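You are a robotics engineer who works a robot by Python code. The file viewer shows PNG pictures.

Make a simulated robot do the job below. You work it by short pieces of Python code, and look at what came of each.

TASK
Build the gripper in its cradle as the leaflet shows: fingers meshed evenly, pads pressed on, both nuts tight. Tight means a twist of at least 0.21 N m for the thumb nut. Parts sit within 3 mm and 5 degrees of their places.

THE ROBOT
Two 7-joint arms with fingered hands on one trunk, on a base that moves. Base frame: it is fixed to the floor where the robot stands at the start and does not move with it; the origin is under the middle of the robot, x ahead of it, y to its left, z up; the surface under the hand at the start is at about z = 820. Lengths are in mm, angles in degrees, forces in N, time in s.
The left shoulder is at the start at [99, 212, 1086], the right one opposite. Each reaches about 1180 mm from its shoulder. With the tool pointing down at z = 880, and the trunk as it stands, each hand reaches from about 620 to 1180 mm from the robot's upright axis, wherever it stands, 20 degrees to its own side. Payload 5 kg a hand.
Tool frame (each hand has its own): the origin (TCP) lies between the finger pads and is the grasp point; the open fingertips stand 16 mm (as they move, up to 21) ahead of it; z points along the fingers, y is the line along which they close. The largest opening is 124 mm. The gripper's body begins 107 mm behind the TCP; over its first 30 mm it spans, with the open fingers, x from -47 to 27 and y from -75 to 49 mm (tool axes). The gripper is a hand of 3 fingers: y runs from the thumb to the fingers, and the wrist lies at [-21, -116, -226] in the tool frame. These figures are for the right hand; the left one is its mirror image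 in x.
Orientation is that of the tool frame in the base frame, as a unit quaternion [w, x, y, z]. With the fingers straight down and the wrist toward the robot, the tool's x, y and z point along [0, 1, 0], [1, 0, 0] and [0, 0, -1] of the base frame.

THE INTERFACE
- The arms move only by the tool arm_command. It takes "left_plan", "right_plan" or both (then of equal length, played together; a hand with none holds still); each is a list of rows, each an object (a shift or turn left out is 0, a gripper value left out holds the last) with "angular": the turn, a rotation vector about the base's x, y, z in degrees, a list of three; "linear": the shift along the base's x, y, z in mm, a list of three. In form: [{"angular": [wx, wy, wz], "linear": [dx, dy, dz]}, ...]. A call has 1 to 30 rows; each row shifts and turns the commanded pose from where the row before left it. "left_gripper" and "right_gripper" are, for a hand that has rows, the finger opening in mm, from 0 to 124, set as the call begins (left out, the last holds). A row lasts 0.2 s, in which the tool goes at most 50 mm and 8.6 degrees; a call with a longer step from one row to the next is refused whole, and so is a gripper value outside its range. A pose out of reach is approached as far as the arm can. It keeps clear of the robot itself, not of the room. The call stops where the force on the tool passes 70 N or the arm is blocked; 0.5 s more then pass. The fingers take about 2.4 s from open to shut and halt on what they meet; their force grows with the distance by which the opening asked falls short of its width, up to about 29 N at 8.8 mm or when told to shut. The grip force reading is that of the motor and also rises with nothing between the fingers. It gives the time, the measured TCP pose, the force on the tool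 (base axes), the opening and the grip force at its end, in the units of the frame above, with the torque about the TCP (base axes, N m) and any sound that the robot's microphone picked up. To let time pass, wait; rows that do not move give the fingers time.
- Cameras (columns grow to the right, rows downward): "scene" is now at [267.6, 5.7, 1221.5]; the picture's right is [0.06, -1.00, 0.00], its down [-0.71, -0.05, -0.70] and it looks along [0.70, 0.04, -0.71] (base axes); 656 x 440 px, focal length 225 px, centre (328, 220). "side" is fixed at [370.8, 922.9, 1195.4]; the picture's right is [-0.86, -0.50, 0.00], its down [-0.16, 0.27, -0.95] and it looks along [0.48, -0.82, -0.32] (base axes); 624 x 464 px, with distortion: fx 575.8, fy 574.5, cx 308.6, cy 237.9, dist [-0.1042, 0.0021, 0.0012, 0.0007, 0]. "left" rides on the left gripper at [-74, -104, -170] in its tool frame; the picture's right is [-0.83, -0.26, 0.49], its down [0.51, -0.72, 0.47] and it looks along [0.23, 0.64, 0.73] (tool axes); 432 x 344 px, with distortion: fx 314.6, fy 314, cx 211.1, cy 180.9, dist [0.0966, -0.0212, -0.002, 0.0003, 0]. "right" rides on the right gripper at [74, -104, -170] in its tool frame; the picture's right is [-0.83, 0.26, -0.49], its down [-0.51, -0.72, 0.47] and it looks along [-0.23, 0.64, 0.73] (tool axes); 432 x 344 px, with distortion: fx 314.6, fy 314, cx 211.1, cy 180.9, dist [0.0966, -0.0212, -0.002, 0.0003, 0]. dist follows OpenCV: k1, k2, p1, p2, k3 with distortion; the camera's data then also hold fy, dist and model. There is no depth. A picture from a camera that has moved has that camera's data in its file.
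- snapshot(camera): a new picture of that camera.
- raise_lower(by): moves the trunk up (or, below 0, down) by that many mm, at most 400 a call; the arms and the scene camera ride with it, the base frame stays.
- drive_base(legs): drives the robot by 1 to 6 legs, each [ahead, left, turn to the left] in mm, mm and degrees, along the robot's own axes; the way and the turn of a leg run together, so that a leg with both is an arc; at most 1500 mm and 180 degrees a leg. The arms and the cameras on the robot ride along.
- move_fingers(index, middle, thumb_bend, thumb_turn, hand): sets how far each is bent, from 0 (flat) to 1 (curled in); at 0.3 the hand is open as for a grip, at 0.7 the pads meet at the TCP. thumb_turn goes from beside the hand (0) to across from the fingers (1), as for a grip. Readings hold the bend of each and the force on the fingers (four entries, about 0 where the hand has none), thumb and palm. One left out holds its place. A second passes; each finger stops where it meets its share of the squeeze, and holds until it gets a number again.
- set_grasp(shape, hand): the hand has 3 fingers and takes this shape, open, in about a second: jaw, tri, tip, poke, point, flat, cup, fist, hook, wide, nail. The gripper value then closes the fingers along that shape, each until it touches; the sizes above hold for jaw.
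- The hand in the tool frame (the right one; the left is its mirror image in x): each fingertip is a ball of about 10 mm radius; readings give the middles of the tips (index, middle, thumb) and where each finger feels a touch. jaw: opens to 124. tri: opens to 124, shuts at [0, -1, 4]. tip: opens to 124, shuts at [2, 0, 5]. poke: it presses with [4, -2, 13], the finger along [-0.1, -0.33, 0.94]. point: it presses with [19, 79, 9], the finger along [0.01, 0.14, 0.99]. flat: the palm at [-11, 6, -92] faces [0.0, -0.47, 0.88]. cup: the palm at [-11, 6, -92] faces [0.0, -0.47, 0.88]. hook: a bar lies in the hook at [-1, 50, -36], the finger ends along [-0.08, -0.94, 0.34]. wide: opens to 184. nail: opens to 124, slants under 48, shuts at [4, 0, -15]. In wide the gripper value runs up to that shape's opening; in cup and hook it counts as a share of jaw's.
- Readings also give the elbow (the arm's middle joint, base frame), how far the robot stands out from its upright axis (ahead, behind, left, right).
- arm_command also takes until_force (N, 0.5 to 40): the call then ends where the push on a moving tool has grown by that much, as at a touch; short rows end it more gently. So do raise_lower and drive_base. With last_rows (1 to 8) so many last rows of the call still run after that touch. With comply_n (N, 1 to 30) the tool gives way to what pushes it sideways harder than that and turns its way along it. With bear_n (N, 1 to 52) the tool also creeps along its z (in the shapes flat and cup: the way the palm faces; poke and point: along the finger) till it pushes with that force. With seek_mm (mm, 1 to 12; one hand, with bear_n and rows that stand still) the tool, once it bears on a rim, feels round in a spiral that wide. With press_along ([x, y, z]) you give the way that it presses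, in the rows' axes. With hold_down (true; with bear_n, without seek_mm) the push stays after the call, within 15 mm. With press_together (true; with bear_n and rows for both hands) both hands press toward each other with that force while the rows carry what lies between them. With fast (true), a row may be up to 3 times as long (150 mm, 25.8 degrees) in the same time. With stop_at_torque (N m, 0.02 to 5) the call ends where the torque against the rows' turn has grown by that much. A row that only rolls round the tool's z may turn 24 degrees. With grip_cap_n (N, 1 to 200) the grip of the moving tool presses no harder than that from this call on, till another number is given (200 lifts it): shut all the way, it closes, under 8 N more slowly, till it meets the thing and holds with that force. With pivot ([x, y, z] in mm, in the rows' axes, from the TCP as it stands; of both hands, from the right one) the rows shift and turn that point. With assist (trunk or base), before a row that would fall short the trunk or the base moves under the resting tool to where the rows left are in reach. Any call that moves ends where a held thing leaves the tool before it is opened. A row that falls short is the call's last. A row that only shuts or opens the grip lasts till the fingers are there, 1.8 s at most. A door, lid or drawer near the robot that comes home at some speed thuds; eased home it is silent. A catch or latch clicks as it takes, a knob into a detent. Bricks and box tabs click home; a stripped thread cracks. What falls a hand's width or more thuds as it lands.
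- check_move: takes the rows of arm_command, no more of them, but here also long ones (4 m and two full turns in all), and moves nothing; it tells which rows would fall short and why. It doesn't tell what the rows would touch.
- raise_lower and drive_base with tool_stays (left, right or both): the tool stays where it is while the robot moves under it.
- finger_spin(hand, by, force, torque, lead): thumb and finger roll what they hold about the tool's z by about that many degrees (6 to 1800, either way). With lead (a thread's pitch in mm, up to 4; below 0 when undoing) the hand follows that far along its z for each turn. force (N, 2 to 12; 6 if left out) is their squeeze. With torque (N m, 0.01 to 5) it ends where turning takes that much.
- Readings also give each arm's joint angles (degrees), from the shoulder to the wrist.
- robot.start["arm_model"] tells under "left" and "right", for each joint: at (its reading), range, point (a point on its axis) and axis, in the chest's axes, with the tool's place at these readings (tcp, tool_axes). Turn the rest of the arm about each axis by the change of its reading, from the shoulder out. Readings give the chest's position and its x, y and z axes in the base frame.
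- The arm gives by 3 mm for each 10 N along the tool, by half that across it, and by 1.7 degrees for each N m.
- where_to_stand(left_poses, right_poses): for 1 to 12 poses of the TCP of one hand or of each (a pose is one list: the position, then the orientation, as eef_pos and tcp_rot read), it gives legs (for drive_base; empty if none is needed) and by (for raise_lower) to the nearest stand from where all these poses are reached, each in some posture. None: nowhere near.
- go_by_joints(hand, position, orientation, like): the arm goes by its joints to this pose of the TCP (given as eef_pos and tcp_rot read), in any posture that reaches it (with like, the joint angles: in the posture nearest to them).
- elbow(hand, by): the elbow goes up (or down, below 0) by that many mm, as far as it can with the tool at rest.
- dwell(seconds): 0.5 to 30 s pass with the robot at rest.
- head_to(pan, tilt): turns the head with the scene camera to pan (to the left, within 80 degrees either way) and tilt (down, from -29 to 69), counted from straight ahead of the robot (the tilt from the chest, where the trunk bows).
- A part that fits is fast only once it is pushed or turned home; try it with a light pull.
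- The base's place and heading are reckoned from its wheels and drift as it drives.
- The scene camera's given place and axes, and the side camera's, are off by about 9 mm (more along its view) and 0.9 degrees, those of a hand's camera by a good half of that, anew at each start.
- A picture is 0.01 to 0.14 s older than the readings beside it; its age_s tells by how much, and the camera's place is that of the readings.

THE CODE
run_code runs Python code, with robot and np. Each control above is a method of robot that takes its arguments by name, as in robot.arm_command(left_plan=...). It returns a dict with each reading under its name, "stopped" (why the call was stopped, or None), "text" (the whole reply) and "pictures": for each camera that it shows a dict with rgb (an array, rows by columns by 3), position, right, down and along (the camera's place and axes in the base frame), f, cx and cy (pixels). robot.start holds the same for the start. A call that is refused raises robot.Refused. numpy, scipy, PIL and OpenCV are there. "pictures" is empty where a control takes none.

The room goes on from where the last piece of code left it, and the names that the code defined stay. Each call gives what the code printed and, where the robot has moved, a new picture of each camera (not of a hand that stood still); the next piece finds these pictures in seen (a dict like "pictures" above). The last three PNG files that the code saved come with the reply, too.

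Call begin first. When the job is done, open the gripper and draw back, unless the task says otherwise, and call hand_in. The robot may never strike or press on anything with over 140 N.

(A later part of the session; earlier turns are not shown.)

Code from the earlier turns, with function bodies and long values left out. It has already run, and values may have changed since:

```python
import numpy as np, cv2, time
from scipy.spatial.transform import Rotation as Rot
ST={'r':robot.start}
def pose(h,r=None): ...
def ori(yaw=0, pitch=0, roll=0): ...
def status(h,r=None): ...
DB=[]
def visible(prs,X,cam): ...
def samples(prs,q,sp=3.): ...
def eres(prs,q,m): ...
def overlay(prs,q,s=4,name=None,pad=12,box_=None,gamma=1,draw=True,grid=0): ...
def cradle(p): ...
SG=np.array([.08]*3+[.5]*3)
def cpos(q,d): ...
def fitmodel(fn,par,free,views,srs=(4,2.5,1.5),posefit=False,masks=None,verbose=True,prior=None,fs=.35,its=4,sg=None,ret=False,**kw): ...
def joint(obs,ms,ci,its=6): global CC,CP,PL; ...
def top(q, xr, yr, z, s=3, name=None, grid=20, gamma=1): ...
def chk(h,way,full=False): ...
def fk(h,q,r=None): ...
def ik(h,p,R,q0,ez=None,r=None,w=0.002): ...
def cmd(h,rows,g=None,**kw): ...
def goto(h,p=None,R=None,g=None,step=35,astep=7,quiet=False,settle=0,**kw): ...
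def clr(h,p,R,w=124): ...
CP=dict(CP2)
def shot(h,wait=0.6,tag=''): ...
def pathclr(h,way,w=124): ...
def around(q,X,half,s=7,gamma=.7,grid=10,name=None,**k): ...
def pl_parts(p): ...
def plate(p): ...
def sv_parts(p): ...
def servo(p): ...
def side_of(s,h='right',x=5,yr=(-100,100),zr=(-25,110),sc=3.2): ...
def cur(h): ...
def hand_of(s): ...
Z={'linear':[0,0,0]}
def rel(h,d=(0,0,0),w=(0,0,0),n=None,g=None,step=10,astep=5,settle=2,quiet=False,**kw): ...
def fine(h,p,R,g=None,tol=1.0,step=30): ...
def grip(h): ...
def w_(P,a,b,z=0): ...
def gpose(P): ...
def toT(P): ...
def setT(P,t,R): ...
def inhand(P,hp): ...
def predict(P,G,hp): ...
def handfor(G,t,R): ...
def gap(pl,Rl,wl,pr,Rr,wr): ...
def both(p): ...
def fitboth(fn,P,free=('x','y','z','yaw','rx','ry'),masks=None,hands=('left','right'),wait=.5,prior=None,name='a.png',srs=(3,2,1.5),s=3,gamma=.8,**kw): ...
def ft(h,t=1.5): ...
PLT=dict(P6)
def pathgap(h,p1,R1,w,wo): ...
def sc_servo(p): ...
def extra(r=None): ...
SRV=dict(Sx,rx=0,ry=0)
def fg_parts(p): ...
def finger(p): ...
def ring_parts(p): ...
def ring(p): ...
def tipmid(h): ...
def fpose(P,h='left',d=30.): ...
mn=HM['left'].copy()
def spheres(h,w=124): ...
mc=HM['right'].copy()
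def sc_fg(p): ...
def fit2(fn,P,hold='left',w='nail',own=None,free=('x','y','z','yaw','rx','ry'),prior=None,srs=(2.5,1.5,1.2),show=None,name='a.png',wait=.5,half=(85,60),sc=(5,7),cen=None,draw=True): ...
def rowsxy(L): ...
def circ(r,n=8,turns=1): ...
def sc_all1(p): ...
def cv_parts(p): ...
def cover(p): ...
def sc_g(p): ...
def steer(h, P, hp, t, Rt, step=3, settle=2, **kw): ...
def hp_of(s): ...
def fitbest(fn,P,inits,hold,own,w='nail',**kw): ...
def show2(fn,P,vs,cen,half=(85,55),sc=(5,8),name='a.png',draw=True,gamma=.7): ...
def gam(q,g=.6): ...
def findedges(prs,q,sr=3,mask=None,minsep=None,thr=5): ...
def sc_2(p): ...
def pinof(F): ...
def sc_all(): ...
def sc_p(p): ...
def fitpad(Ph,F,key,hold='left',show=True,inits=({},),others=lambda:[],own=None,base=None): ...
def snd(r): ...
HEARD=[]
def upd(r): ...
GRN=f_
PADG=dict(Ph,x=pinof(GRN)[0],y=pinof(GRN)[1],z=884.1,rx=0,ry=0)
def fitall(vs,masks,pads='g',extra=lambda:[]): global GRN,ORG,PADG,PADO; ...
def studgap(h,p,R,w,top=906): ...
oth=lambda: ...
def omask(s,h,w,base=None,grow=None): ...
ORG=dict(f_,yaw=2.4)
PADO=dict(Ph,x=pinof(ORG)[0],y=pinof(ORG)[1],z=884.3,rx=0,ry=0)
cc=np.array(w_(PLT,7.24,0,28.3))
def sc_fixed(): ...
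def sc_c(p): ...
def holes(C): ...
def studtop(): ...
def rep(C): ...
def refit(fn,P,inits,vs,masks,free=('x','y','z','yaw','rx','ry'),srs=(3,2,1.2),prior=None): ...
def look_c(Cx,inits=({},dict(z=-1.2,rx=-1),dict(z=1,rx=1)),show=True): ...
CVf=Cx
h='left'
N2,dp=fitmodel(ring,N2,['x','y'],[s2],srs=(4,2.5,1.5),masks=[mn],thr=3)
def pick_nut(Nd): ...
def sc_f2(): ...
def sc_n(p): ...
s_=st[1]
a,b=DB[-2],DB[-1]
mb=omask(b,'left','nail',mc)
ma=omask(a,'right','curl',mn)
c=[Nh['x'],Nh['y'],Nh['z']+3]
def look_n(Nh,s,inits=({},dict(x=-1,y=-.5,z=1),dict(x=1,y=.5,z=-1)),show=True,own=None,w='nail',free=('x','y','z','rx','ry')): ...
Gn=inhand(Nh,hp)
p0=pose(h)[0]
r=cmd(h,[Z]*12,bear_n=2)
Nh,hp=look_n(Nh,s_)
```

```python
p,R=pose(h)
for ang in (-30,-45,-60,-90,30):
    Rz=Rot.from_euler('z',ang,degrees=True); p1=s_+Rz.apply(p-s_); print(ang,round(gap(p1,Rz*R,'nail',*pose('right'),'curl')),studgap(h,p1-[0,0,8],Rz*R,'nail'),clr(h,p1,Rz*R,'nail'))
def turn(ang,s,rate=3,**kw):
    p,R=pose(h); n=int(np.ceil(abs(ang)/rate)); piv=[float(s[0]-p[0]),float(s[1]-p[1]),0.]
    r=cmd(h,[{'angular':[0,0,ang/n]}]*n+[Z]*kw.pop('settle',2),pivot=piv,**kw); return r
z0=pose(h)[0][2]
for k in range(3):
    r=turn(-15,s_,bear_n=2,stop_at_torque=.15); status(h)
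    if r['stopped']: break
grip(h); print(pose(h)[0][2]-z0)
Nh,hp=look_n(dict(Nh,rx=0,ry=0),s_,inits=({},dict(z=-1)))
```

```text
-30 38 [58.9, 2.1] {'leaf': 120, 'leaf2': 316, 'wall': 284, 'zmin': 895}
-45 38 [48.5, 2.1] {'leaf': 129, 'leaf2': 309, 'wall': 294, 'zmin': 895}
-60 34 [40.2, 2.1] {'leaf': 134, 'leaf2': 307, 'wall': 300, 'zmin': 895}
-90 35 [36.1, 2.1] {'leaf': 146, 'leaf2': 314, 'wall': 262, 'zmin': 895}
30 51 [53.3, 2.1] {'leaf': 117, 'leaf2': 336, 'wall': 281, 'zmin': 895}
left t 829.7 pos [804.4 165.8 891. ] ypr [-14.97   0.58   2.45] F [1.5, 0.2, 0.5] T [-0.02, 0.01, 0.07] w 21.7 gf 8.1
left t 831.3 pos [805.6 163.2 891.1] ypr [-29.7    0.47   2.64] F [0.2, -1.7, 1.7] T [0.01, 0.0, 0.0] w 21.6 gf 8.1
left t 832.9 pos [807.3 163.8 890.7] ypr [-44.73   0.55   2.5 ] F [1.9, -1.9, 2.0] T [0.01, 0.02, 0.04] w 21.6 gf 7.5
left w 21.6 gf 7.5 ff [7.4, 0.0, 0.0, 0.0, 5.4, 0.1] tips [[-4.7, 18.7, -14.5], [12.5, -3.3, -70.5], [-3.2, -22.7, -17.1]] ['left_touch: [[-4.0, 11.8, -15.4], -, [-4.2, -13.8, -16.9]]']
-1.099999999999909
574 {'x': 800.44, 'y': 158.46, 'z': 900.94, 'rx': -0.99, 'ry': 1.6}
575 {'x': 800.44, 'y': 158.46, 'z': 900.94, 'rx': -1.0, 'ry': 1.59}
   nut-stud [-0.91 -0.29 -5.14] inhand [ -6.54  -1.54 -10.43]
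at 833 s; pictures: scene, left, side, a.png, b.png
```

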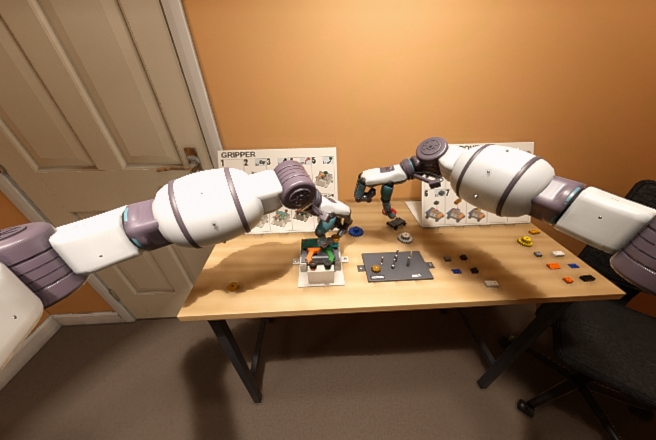

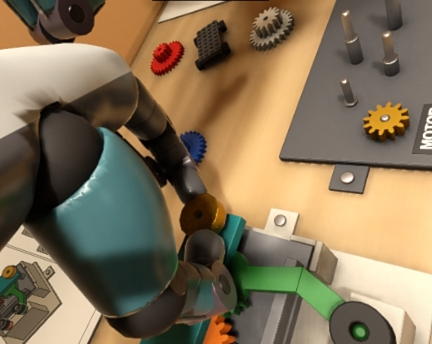

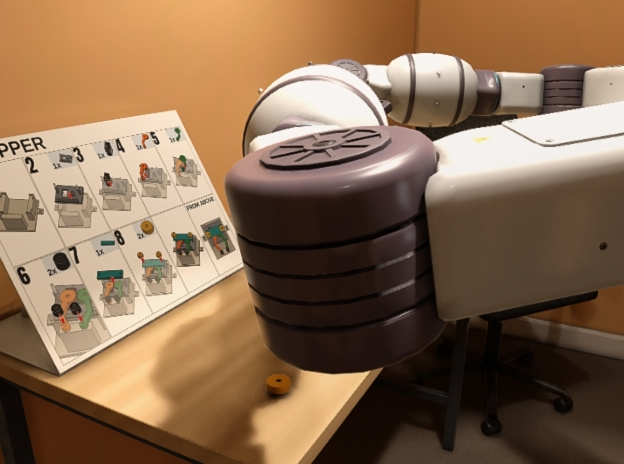

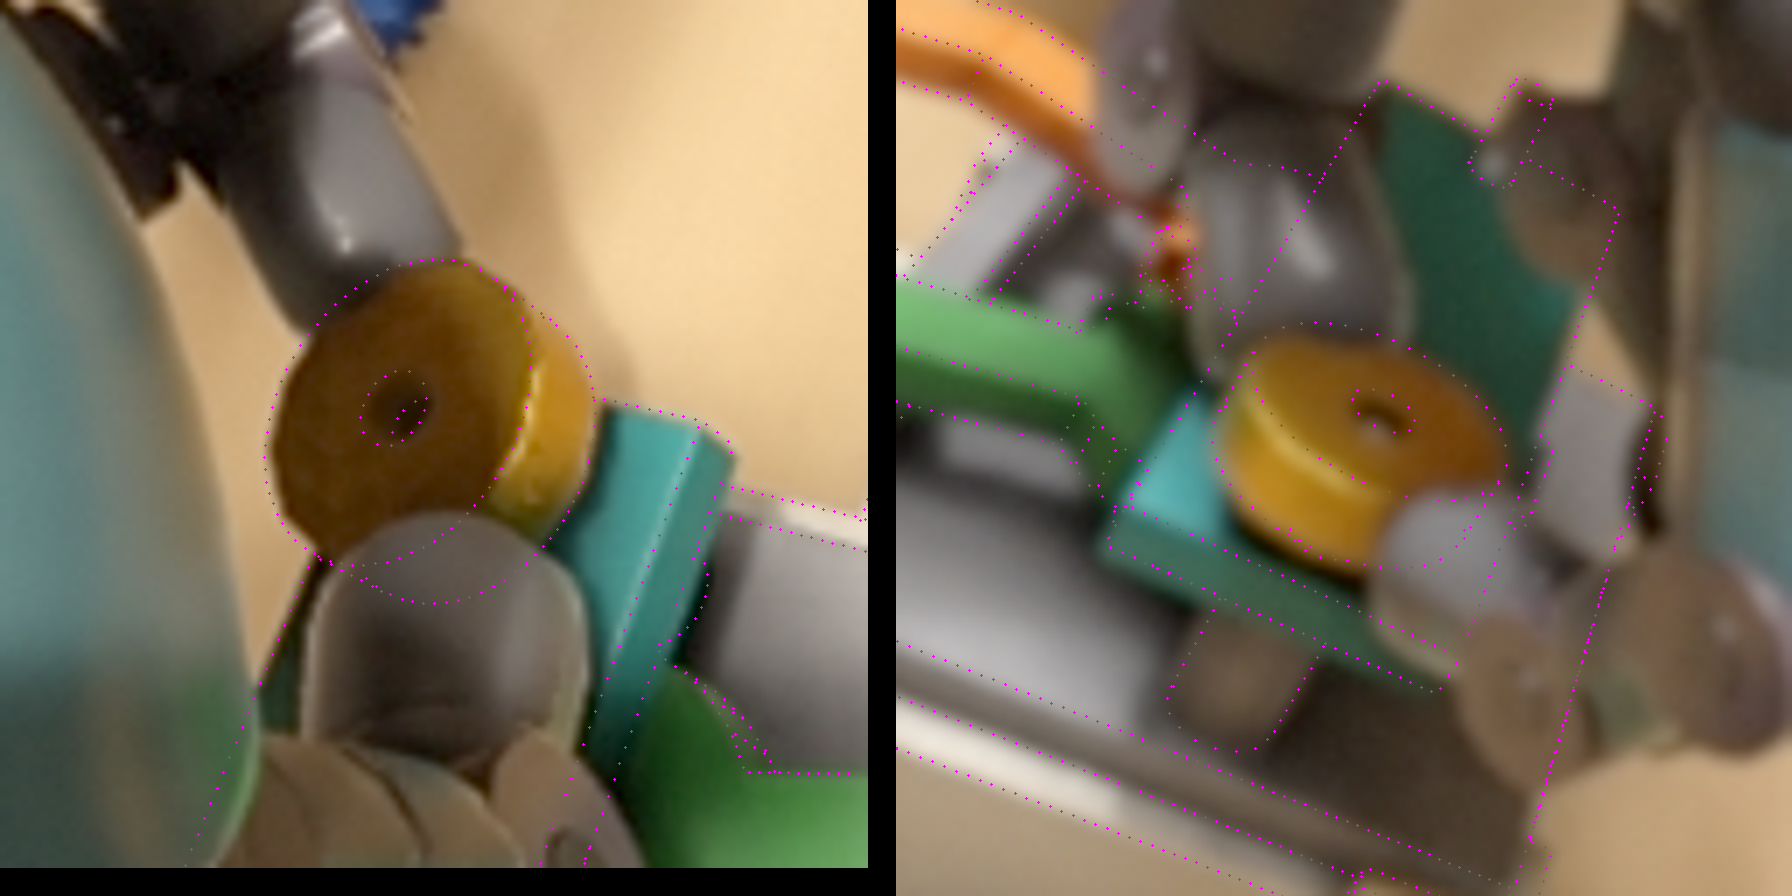

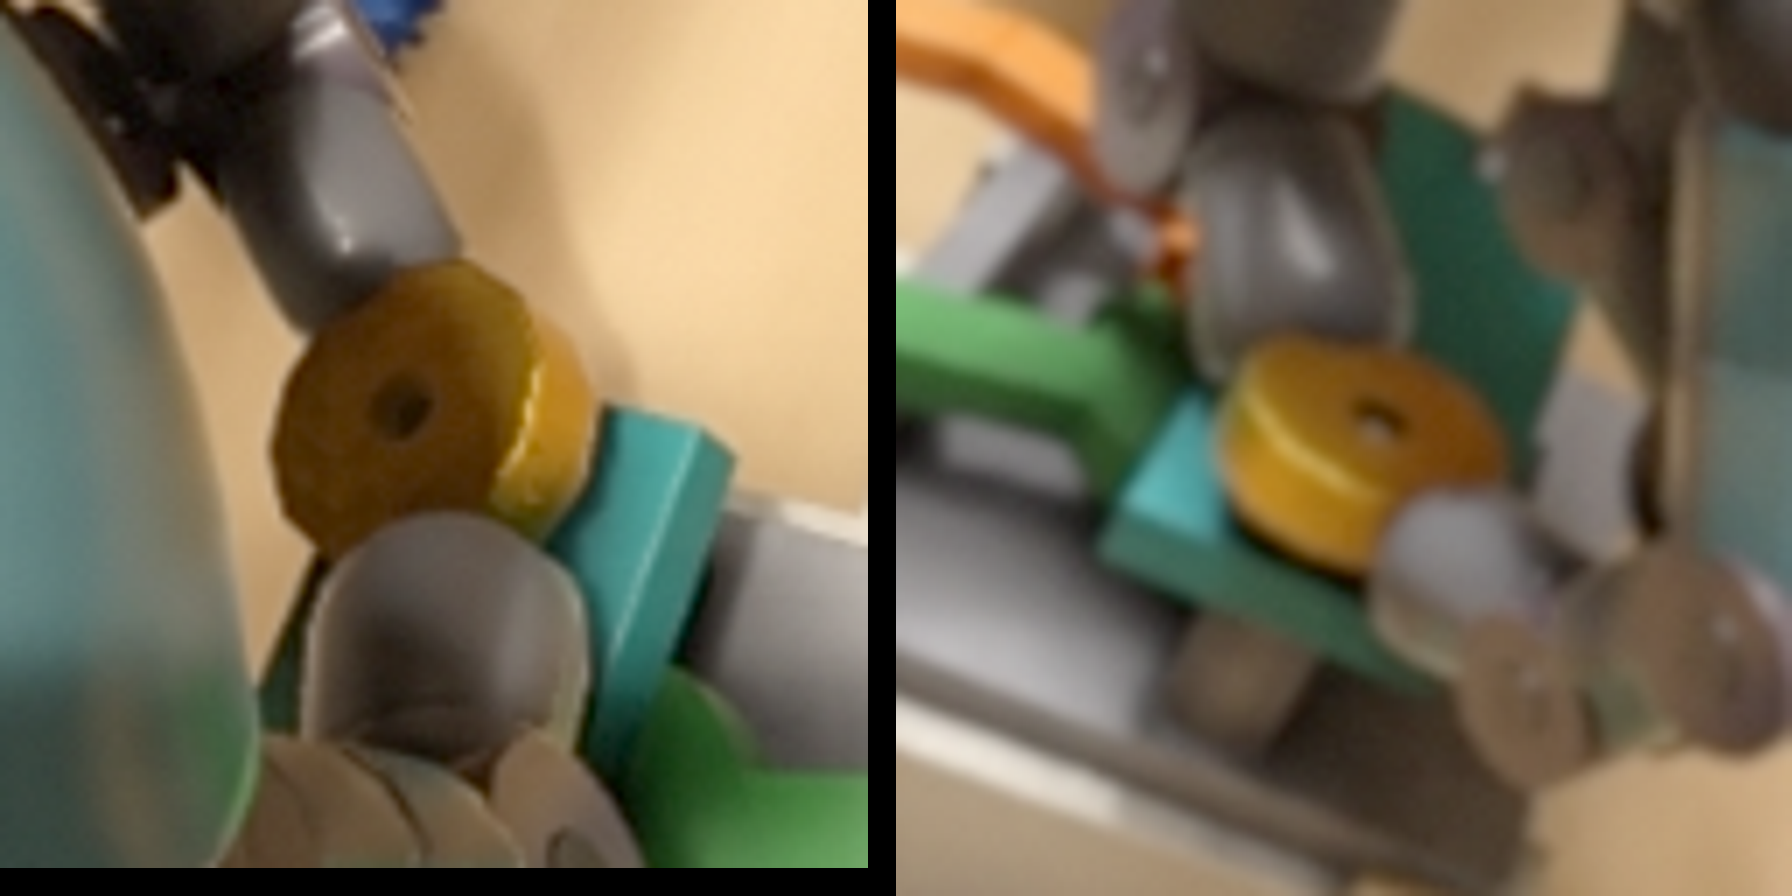

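```python
cmd(h,[Z]*4,g=36); grip(h)
Rs=ori(0); ps=np.array([s_[0],s_[1],0])-Rs.apply([-5.2,-1.3,0]); ps[2]=891.0
goto(h,ps,Rs,step=3,astep=4,settle=2); 
Nh,hp=look_n(dict(Nh,x=s_[0],y=s_[1],z=900,rx=0,ry=0),s_,inits=({},dict(z=-1)),show=False)
r=upd(robot.finger_spin(hand=h,by=180,force=5,torque=.12,lead=2)); print(r['text'])
Nh,hp=look_n(dict(Nh,z=Nh['z']-1,rx=0,ry=0),s_,inits=({},dict(z=-1),dict(z=1)))
```

```text
left w 37.1 gf 0.1 ff [0.0, 0.1, 0.1, 0.0, 0.0, 0.1] tips [[-3.8, 27.7, -15.0], [13.9, -4.1, -57.4], [-3.0, -29.4, -17.5]] []
left t 838.1 pos [802.9 163.6 892. ] ypr [ 0.    0.08 -0.24] F [-0.9, 0.7, 0.0] T [0.02, -0.03, -0.01] w 37.1 gf 0.1
419 {'x': 801.2, 'y': 158.87, 'z': 900.05, 'rx': 2.87, 'ry': -0.19}
420 {'x': 801.25, 'y': 158.85, 'z': 900.0, 'rx': 2.71, 'ry': -0.28}
   nut-stud [-0.1   0.1  -6.08] inhand [-4.94 -1.1  -8.59]
t: 855.9
left_eef_pos: [803.0, 164.1, 890.3]
left_tcp_rot: [0.001, 0.707, 0.707, 0.0]
left_force: [0.0, -1.2, -0.5]
left_mean force: [-0.17, 0.15, 0.22]
left_ft_torque: [0.01, 0.01, -0.01]
left_width: 29.0
left_grasp_force: 0.1
left_shape: nail
left_bend: [0.71, 0.94, 0.5, 1.0]
left_finger forces: [0.0, 0.0, 0.1, 0.0, 0.0, 0.1]
left_fingertips: [[-4.3, 24.2, -14.8], [12.6, -4.0, -58.6], [-2.0, -25.5, -16.7]]
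left_joint angles: [105.6, 31.8, -78.6, 108.0, 42.6, -86.1, 73.4]
left_elbow: [535.8, 598.8, 1071.0]
right_eef_pos: [887.5, 78.1, 950.2]
right_tcp_rot: [0.006, 0.044, 0.98, 0.192]
right_force: [-0.9, 0.3, -0.6]
right_mean force: [0.02, 0.02, 0.08]
right_ft_torque: [0.0, 0.0, -0.03]
right_width: 95.0
right_grasp_force: 0.1
right_shape: fingers
right_bend: [1.0, 1.0, 0.0, 1.0]
right_finger forces: [0.0, 0.0, 0.1, 0.0, 0.1, 0.0]
right_fingertips: [[9.1, -6.6, -69.7], [-13.9, -8.4, -70.2], [-0.4, -103.3, -20.3]]
right_joint angles: [110.0, 40.0, -78.4, 74.2, 132.5, -59.2, -66.2]
right_elbow: [503.9, -329.9, 1110.3]
trunk travel left (down, up): [-373.0, 190.0]
robot x, y, heading: [38.3, 168.3, -0.4]
stands out: [916.0, 279.0, 514.0, 579.0]
chest position: [103.9, 167.4, 1189.1]
chest axes: [[0.8541, -0.0033, -0.52], [0.0038, 1.0, 0.0], [0.52, -0.002, 0.8541]]
head pan, tilt: [0.0, 35.0]
fingers rolled: 179.0
strokes: 7
402 {'x': 801.37, 'y': 158.54, 'z': 899.83, 'rx': 1.14, 'ry': -0.19}
406 {'x': 801.56, 'y': 159.14, 'z': 899.47, 'rx': 2.82, 'ry': -0.3}
401 {'x': 801.42, 'y': 158.39, 'z': 899.91, 'rx': 0.91, 'ry': -0.34}
   nut-stud [ 0.21  0.39 -6.61] inhand [-4.75 -1.04 -9.84]
at 856 s; pictures: scene, left, side, a.png, b.png
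```

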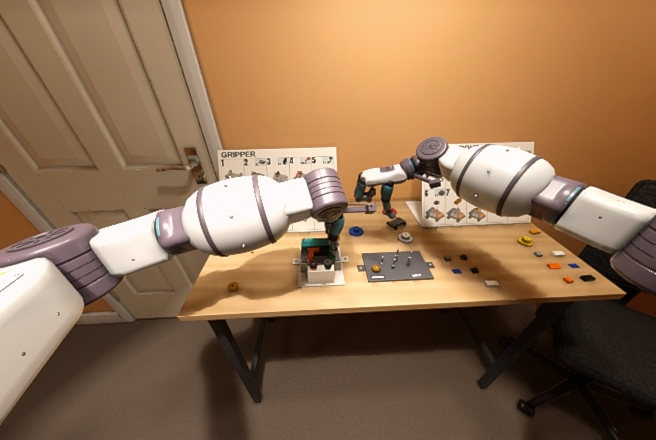

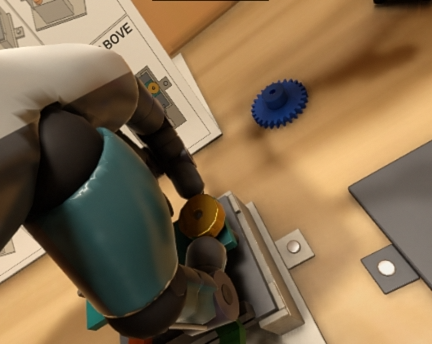

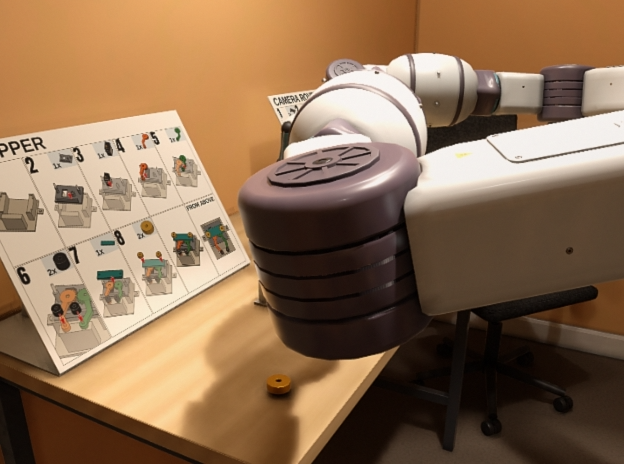

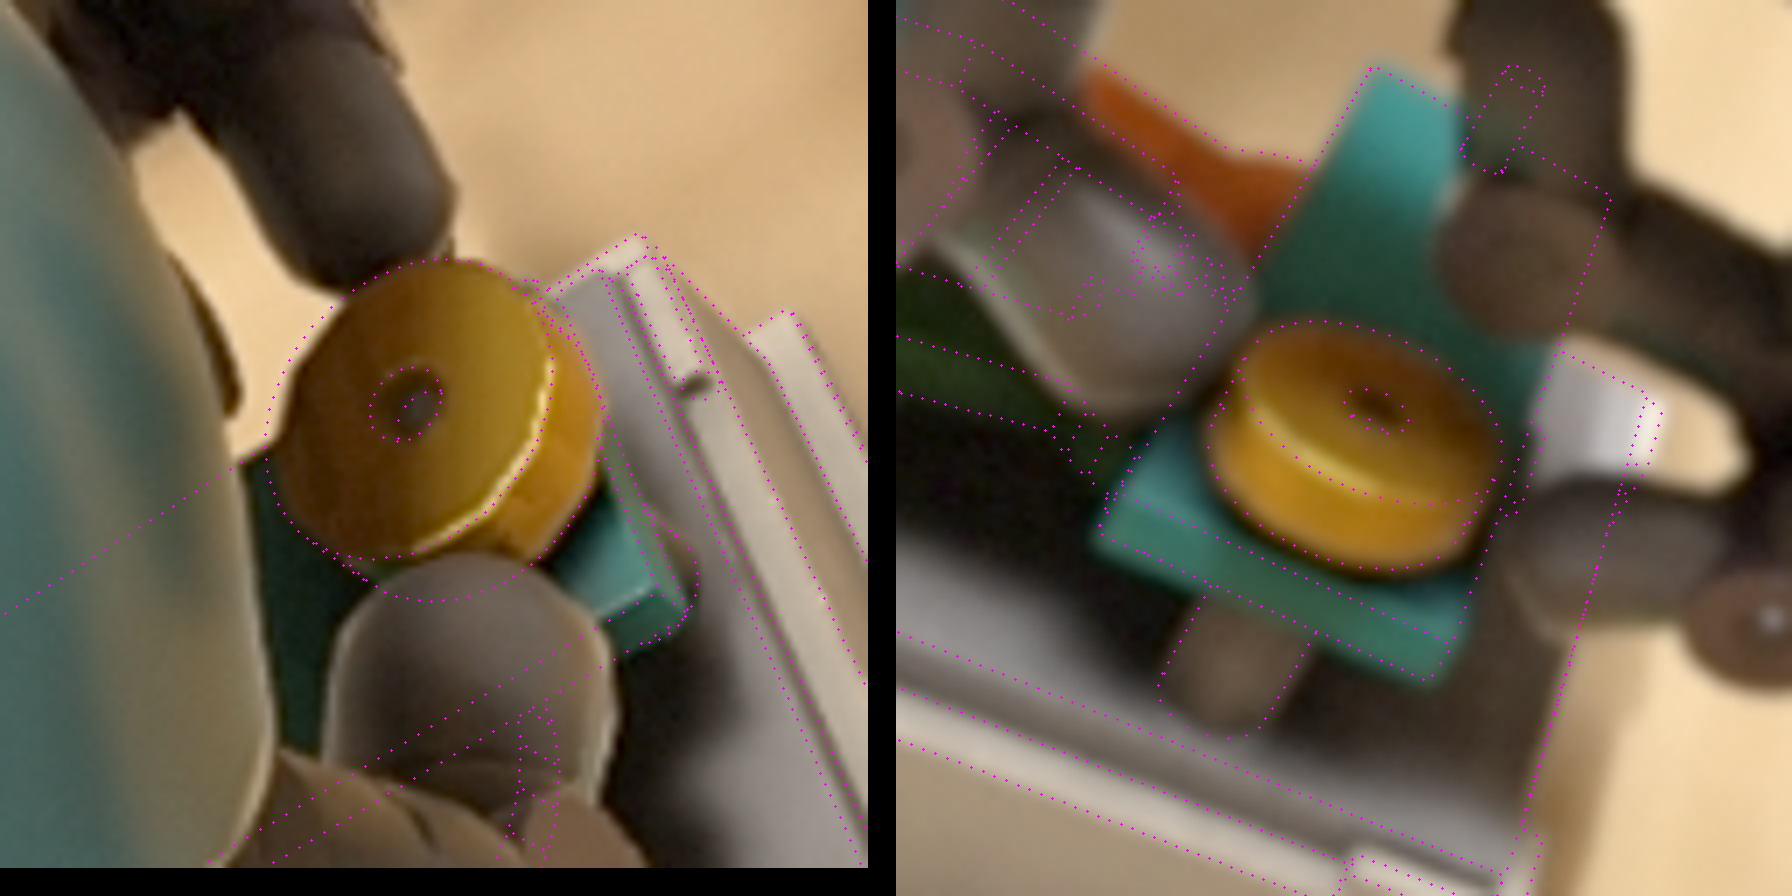

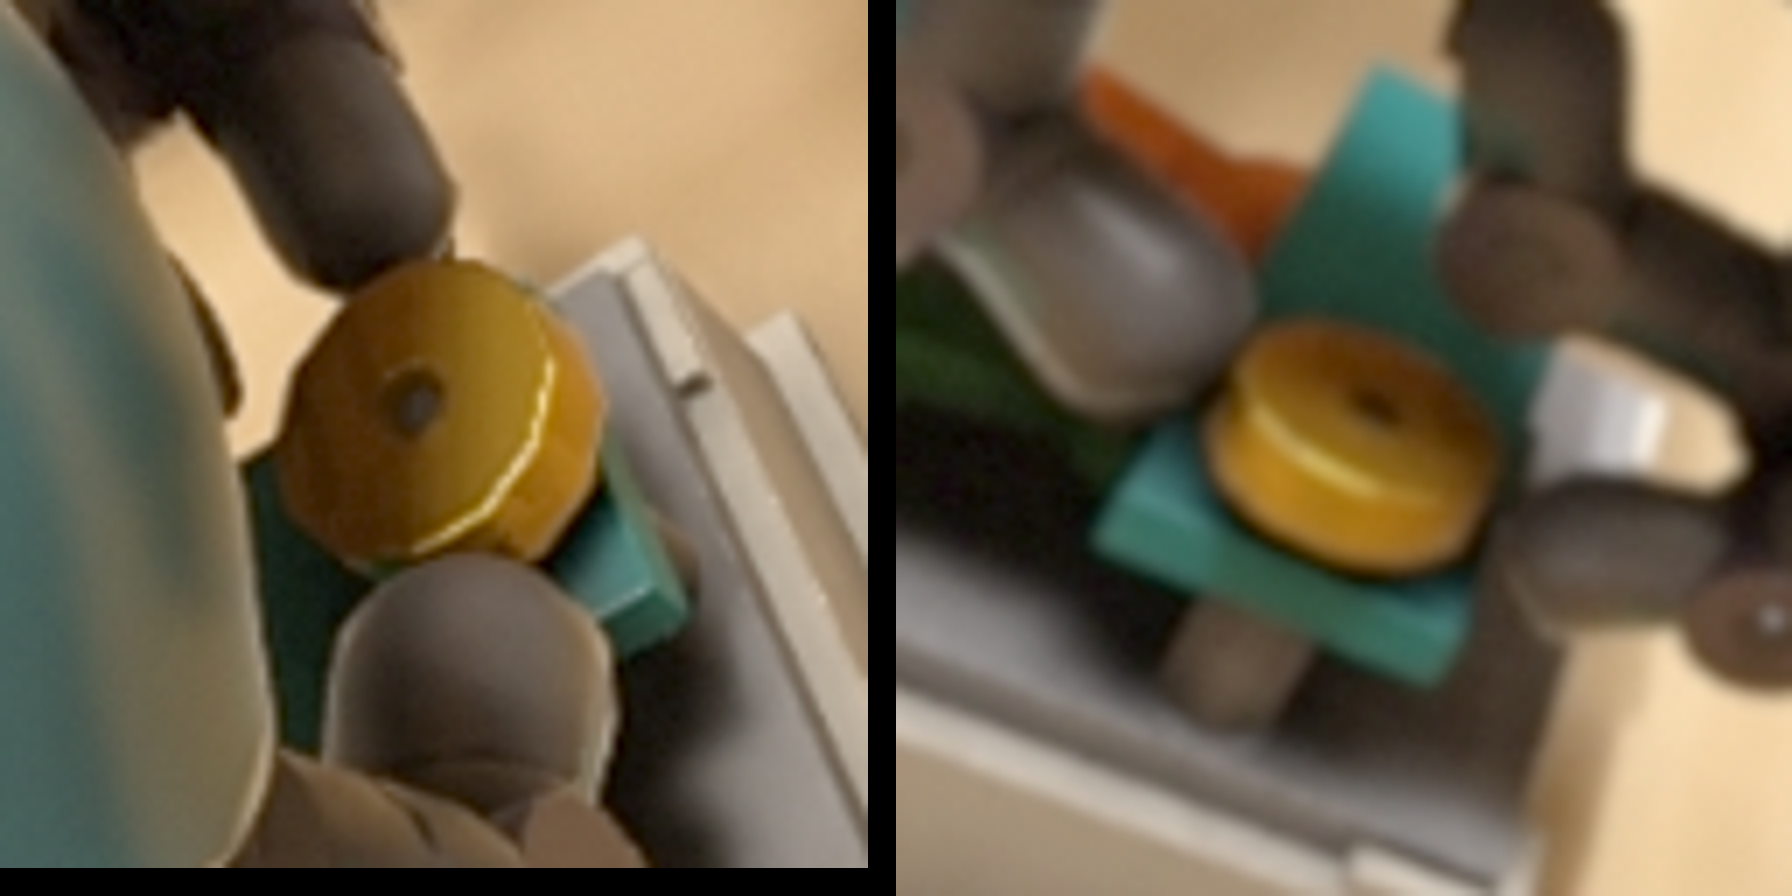

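```python
import time
def nutz(Nh,s,show=True,own=None,w='nail'):
    a=shot('left',.5); b=shot('right',0); mb=omask(b,'left',w,mc); ma=omask(a,'right','curl',mn if own is None else own)
    Q=refit(sc_n,dict(Nh,x=s[0],y=s[1],rx=0,ry=0,yaw=0.),({},dict(z=-1.5),dict(z=1.5)),(a,b),[ma,mb],free=('x','y','z'),srs=(4,3,2,1.2),prior=dict(x=.15,y=.15,z=3))
    print('   gap to cover',round(Q['z']-CVf['z']-CVf['t'],2),'inhand',inhand(Q,hp_of(a))[0])
    if show:
        c=[Q['x'],Q['y'],Q['z']+3]; show2(sc_n,Q,(a,b),c,half=(62,56),sc=(7,8),name='a.png',gamma=.65); show2(sc_n,Q,(a,b),c,half=(62,56),sc=(7,8),name='b.png',draw=False,gamma=.65)
    return Q
def spin(**kw):
    t0=time.time(); r=upd(robot.finger_spin(hand=h,**kw)); print(snd(r)[6:],'wall',round(time.time()-t0)); status(h); return r
Nh=nutz(Nh,s_,show=False)
spin(by=720,force=5,torque=.12,lead=1)
Nh=nutz(dict(Nh,z=Nh['z']-2),s_)
```

```text
403 {'x': 801.34, 'y': 158.75, 'z': 899.51}
403 {'x': 801.34, 'y': 158.76, 'z': 899.45}
404 {'x': 801.33, 'y': 158.75, 'z': 899.51}
   gap to cover 7.22 inhand [-5.12 -1.29 -9.85]
STOPPED: it turns too hard, or the strokes slip, at about 0.06 N m
['fingers rolled: 691.0', 'strokes: 21', 'stopped: it turns too hard, or the strokes slip, at about 0.06 N m'] wall 130
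left t 943.4 pos [804.2 142.3 895.6] ypr [17.82 -0.04  0.25] F [-0.8, 0.0, 0.5] T [-0.02, 0.0, 0.02] w 43.1 gf 0.1
254 {'x': 801.31, 'y': 158.75, 'z': 896.29}
254 {'x': 801.31, 'y': 158.75, 'z': 896.27}
254 {'x': 801.31, 'y': 158.74, 'z': 896.29}
   gap to cover 3.99 inhand [17.53  2.86 -1.46]
at 944 s; pictures: scene, left, side, a.png, b.png
```

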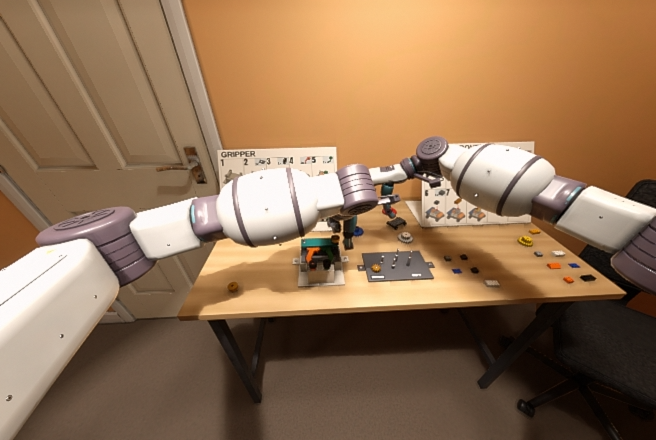

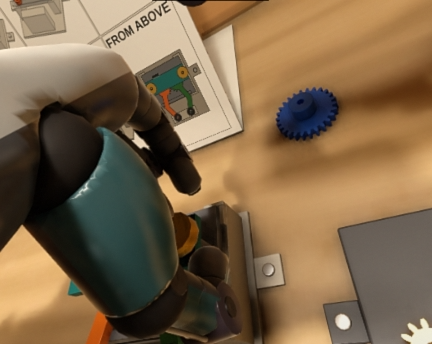

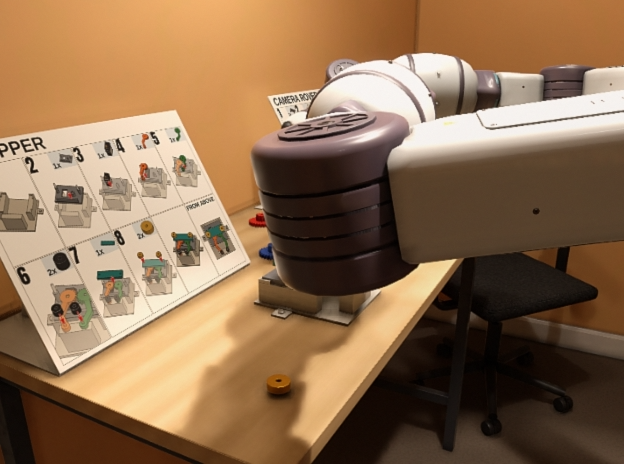

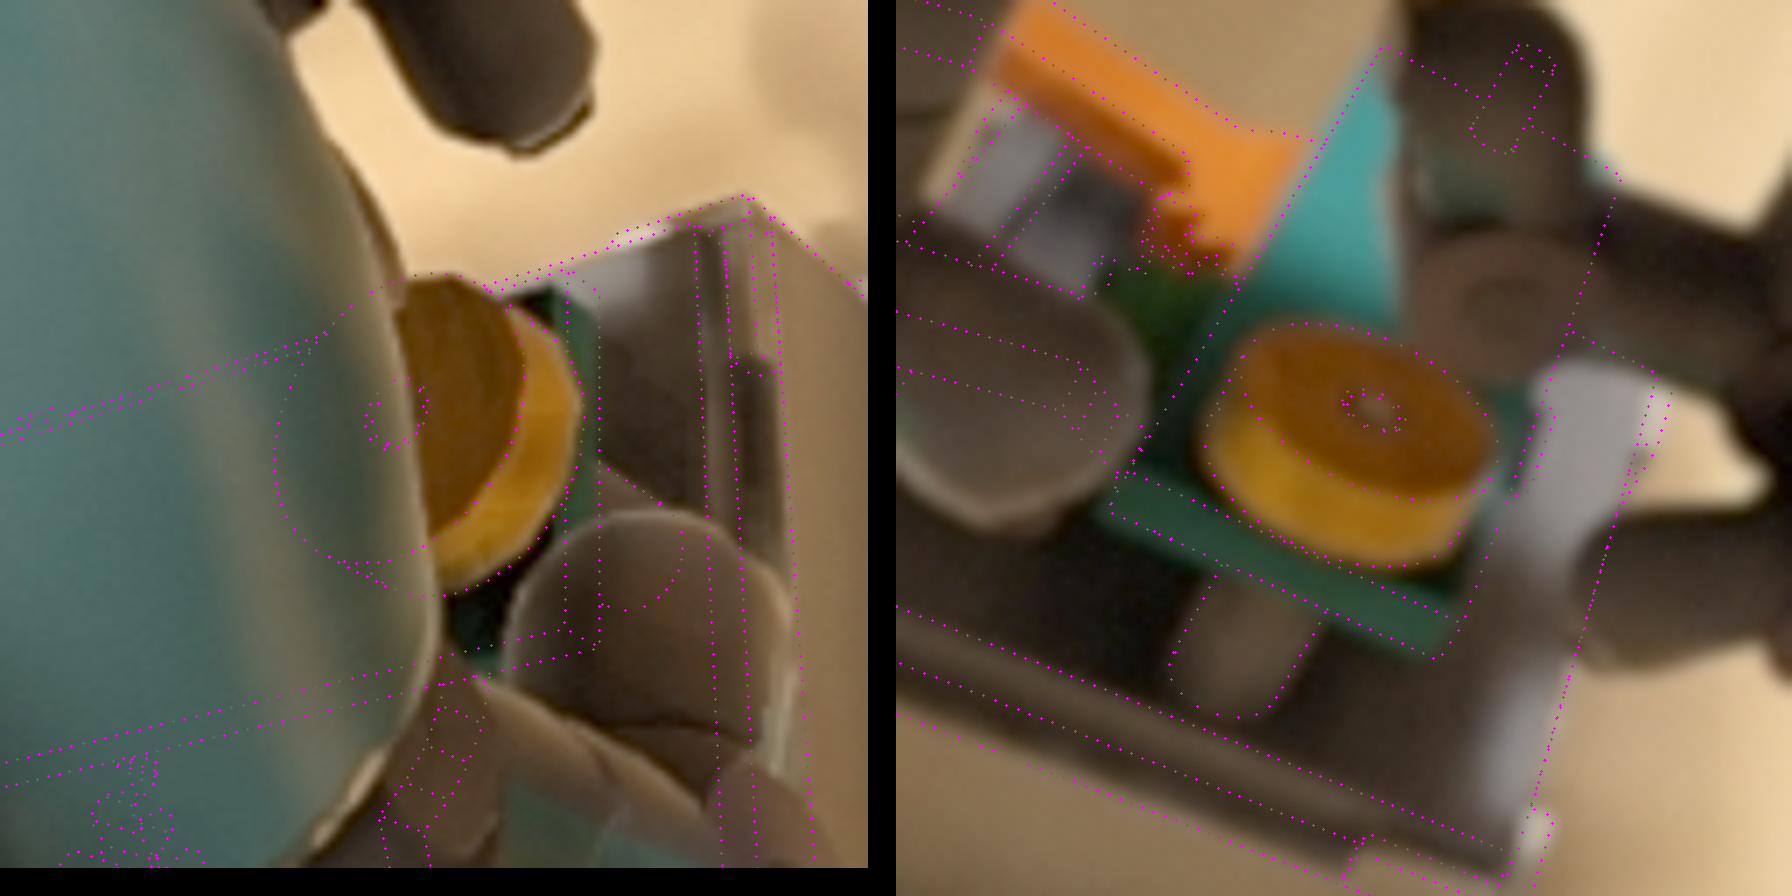

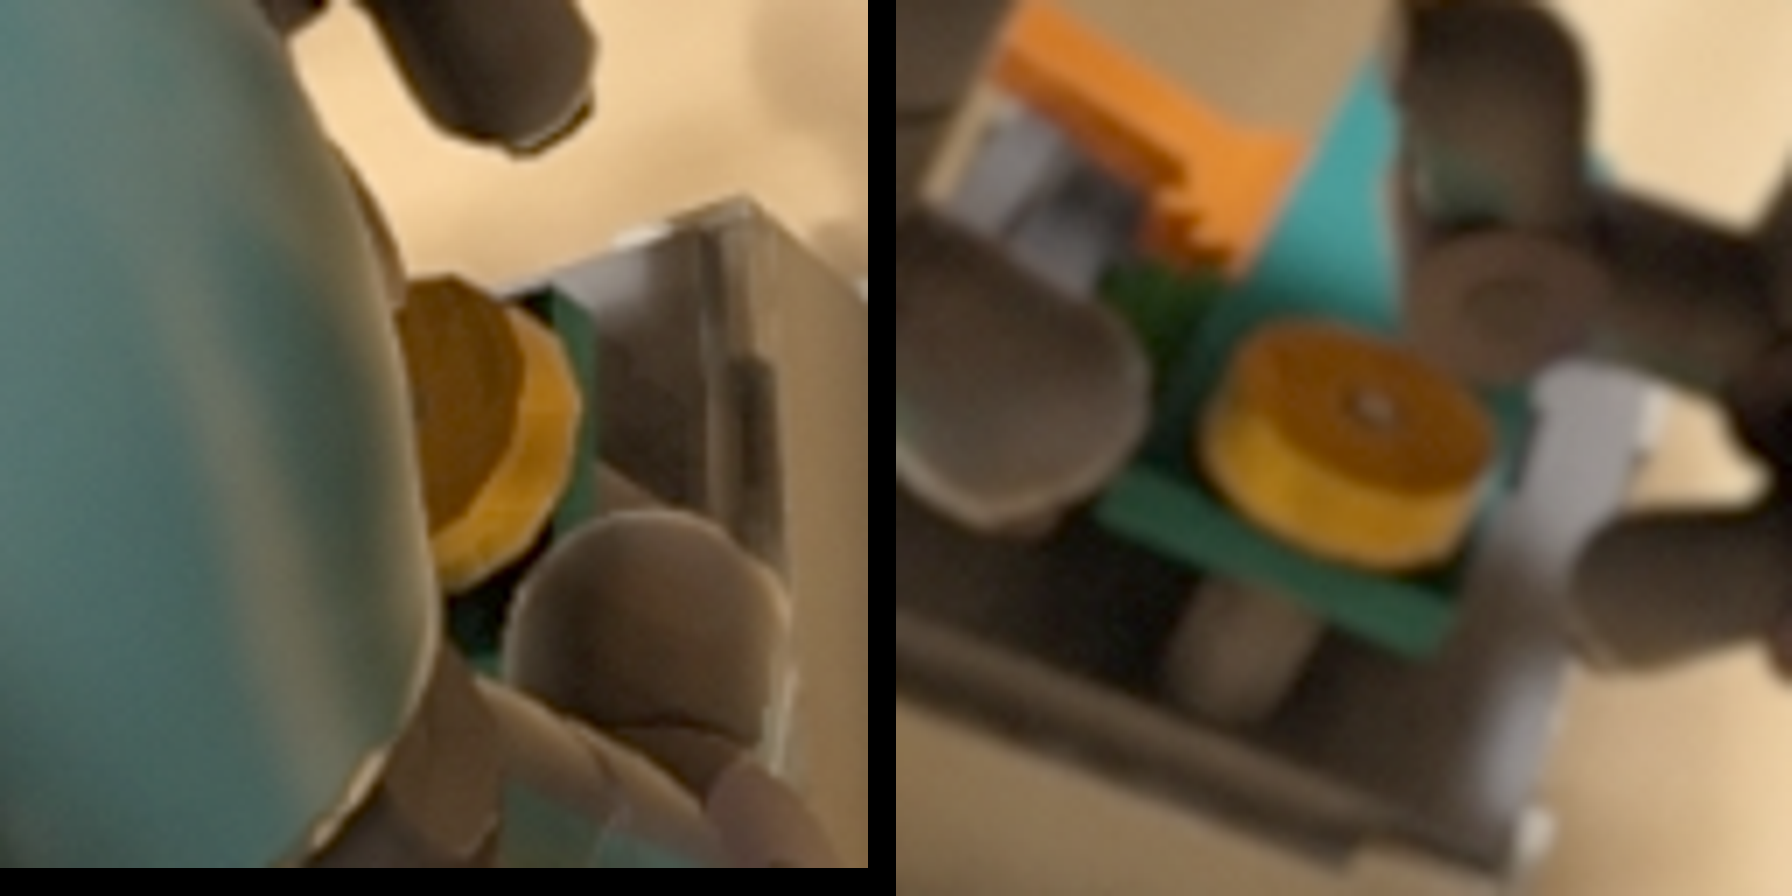

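```python
print(ST['r']['right_eef_pos'],ST['r']['right_force'],HEARD, round(gap(*pose('left'),'nail',*pose('right'),'curl')))
rel(h,(0,0,22),step=5,until_force=5)
goto(h,np.array([765,265,950.]),ori(0),step=20,settle=1)
a=shot('left',.6); b=shot('right',0); ma=omask(a,'right','curl',mn); mb=omask(b,'left','nail',mc,grow=3)
def sc_chk(p):
    pl=dict(PLT,x=p['px'],y=p['py'],z=p['pz_'],yaw=p['pyaw']); cv=dict(CVf,x=p['cx'],y=p['cy'],z=p['cz'],yaw=p['cyaw'],rx=p['crx'],ry=p['cry'])
    o=dict(ORG,yaw=p['oyaw']); g=dict(GRN,yaw=p['gyaw']); po,pg=pinof(o),pinof(g)
    m=cradle(CP)+plate(pl)+servo(SRV)+finger(o)+finger(g)+ring(dict(PADO,x=po[0],y=po[1]))+ring(dict(PADG,x=pg[0],y=pg[1]))+cover(cv)
    for k,sb in (('n1',-1),('n2',1)):
        if k in p:
            c=w_(pl,pl['sa'],sb*pl['sb'],0); m+=ring(dict(N2,x=c[0],y=c[1],z=p[k],rx=0,ry=0,yaw=0))
    return m
PC=dict(px=PLT['x'],py=PLT['y'],pz_=PLT['z'],pyaw=PLT['yaw'],cx=CVf['x'],cy=CVf['y'],cz=CVf['z'],cyaw=CVf['yaw'],crx=0,cry=0,oyaw=ORG['yaw'],gyaw=GRN['yaw'],n1=Nh['z'])
print({k:round(float(v),2) for k,v in PC.items()})
PC=refit(sc_chk,PC,[{}],(a,b),[ma,mb],free=list(PC),srs=(4,3,2,1.2),prior={k:1.5 for k in PC})
show2(sc_chk,PC,(a,b),cc+[-20,0,0],half=(95,95),sc=(5,5),name='a.png',gamma=.7); show2(sc_chk,PC,(a,b),cc+[-20,0,0],half=(95,95),sc=(5,5),name='b.png',gamma=.7,draw=False)
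```

```text
[887.5, 78.1, 950.2] [-0.3, 0.3, 0.3] [(636.2, 'heard: snap')] 30
left t 945.4 pos [803.5 140.8 917.8] ypr [17.73  0.05  0.32] F [0.6, -0.2, 0.5] T [-0.02, -0.02, 0.0] w 43.1 gf 0.1
left t 947.5 pos [763.8 265.5 947.6] ypr [-0.08 -0.    0.32] F [0.2, 0.0, 0.2] T [-0.02, -0.02, -0.02] w 43.1 gf 0.1
{'px': 791.96, 'py': 205.24, 'pz_': 856.71, 'pyaw': 2.64, 'cx': 799.12, 'cy': 205.22, 'cz': 886.44, 'cyaw': 2.59, 'crx': 0.0, 'cry': 0.0, 'oyaw': 2.98, 'gyaw': 2.36, 'n1': 896.29}
918 {'px': 791.9, 'py': 204.95, 'pz_': 856.57, 'pyaw': 2.97, 'cx': 797.82, 'cy': 205.77, 'cz': 887.09, 'cyaw': 2.6, 'crx': -0.1, 'cry': 0.78, 'oyaw': 2.26, 'gyaw': 0.9, 'n1': 896.09}
at 948 s; pictures: scene, left, side, a.png, b.png
```

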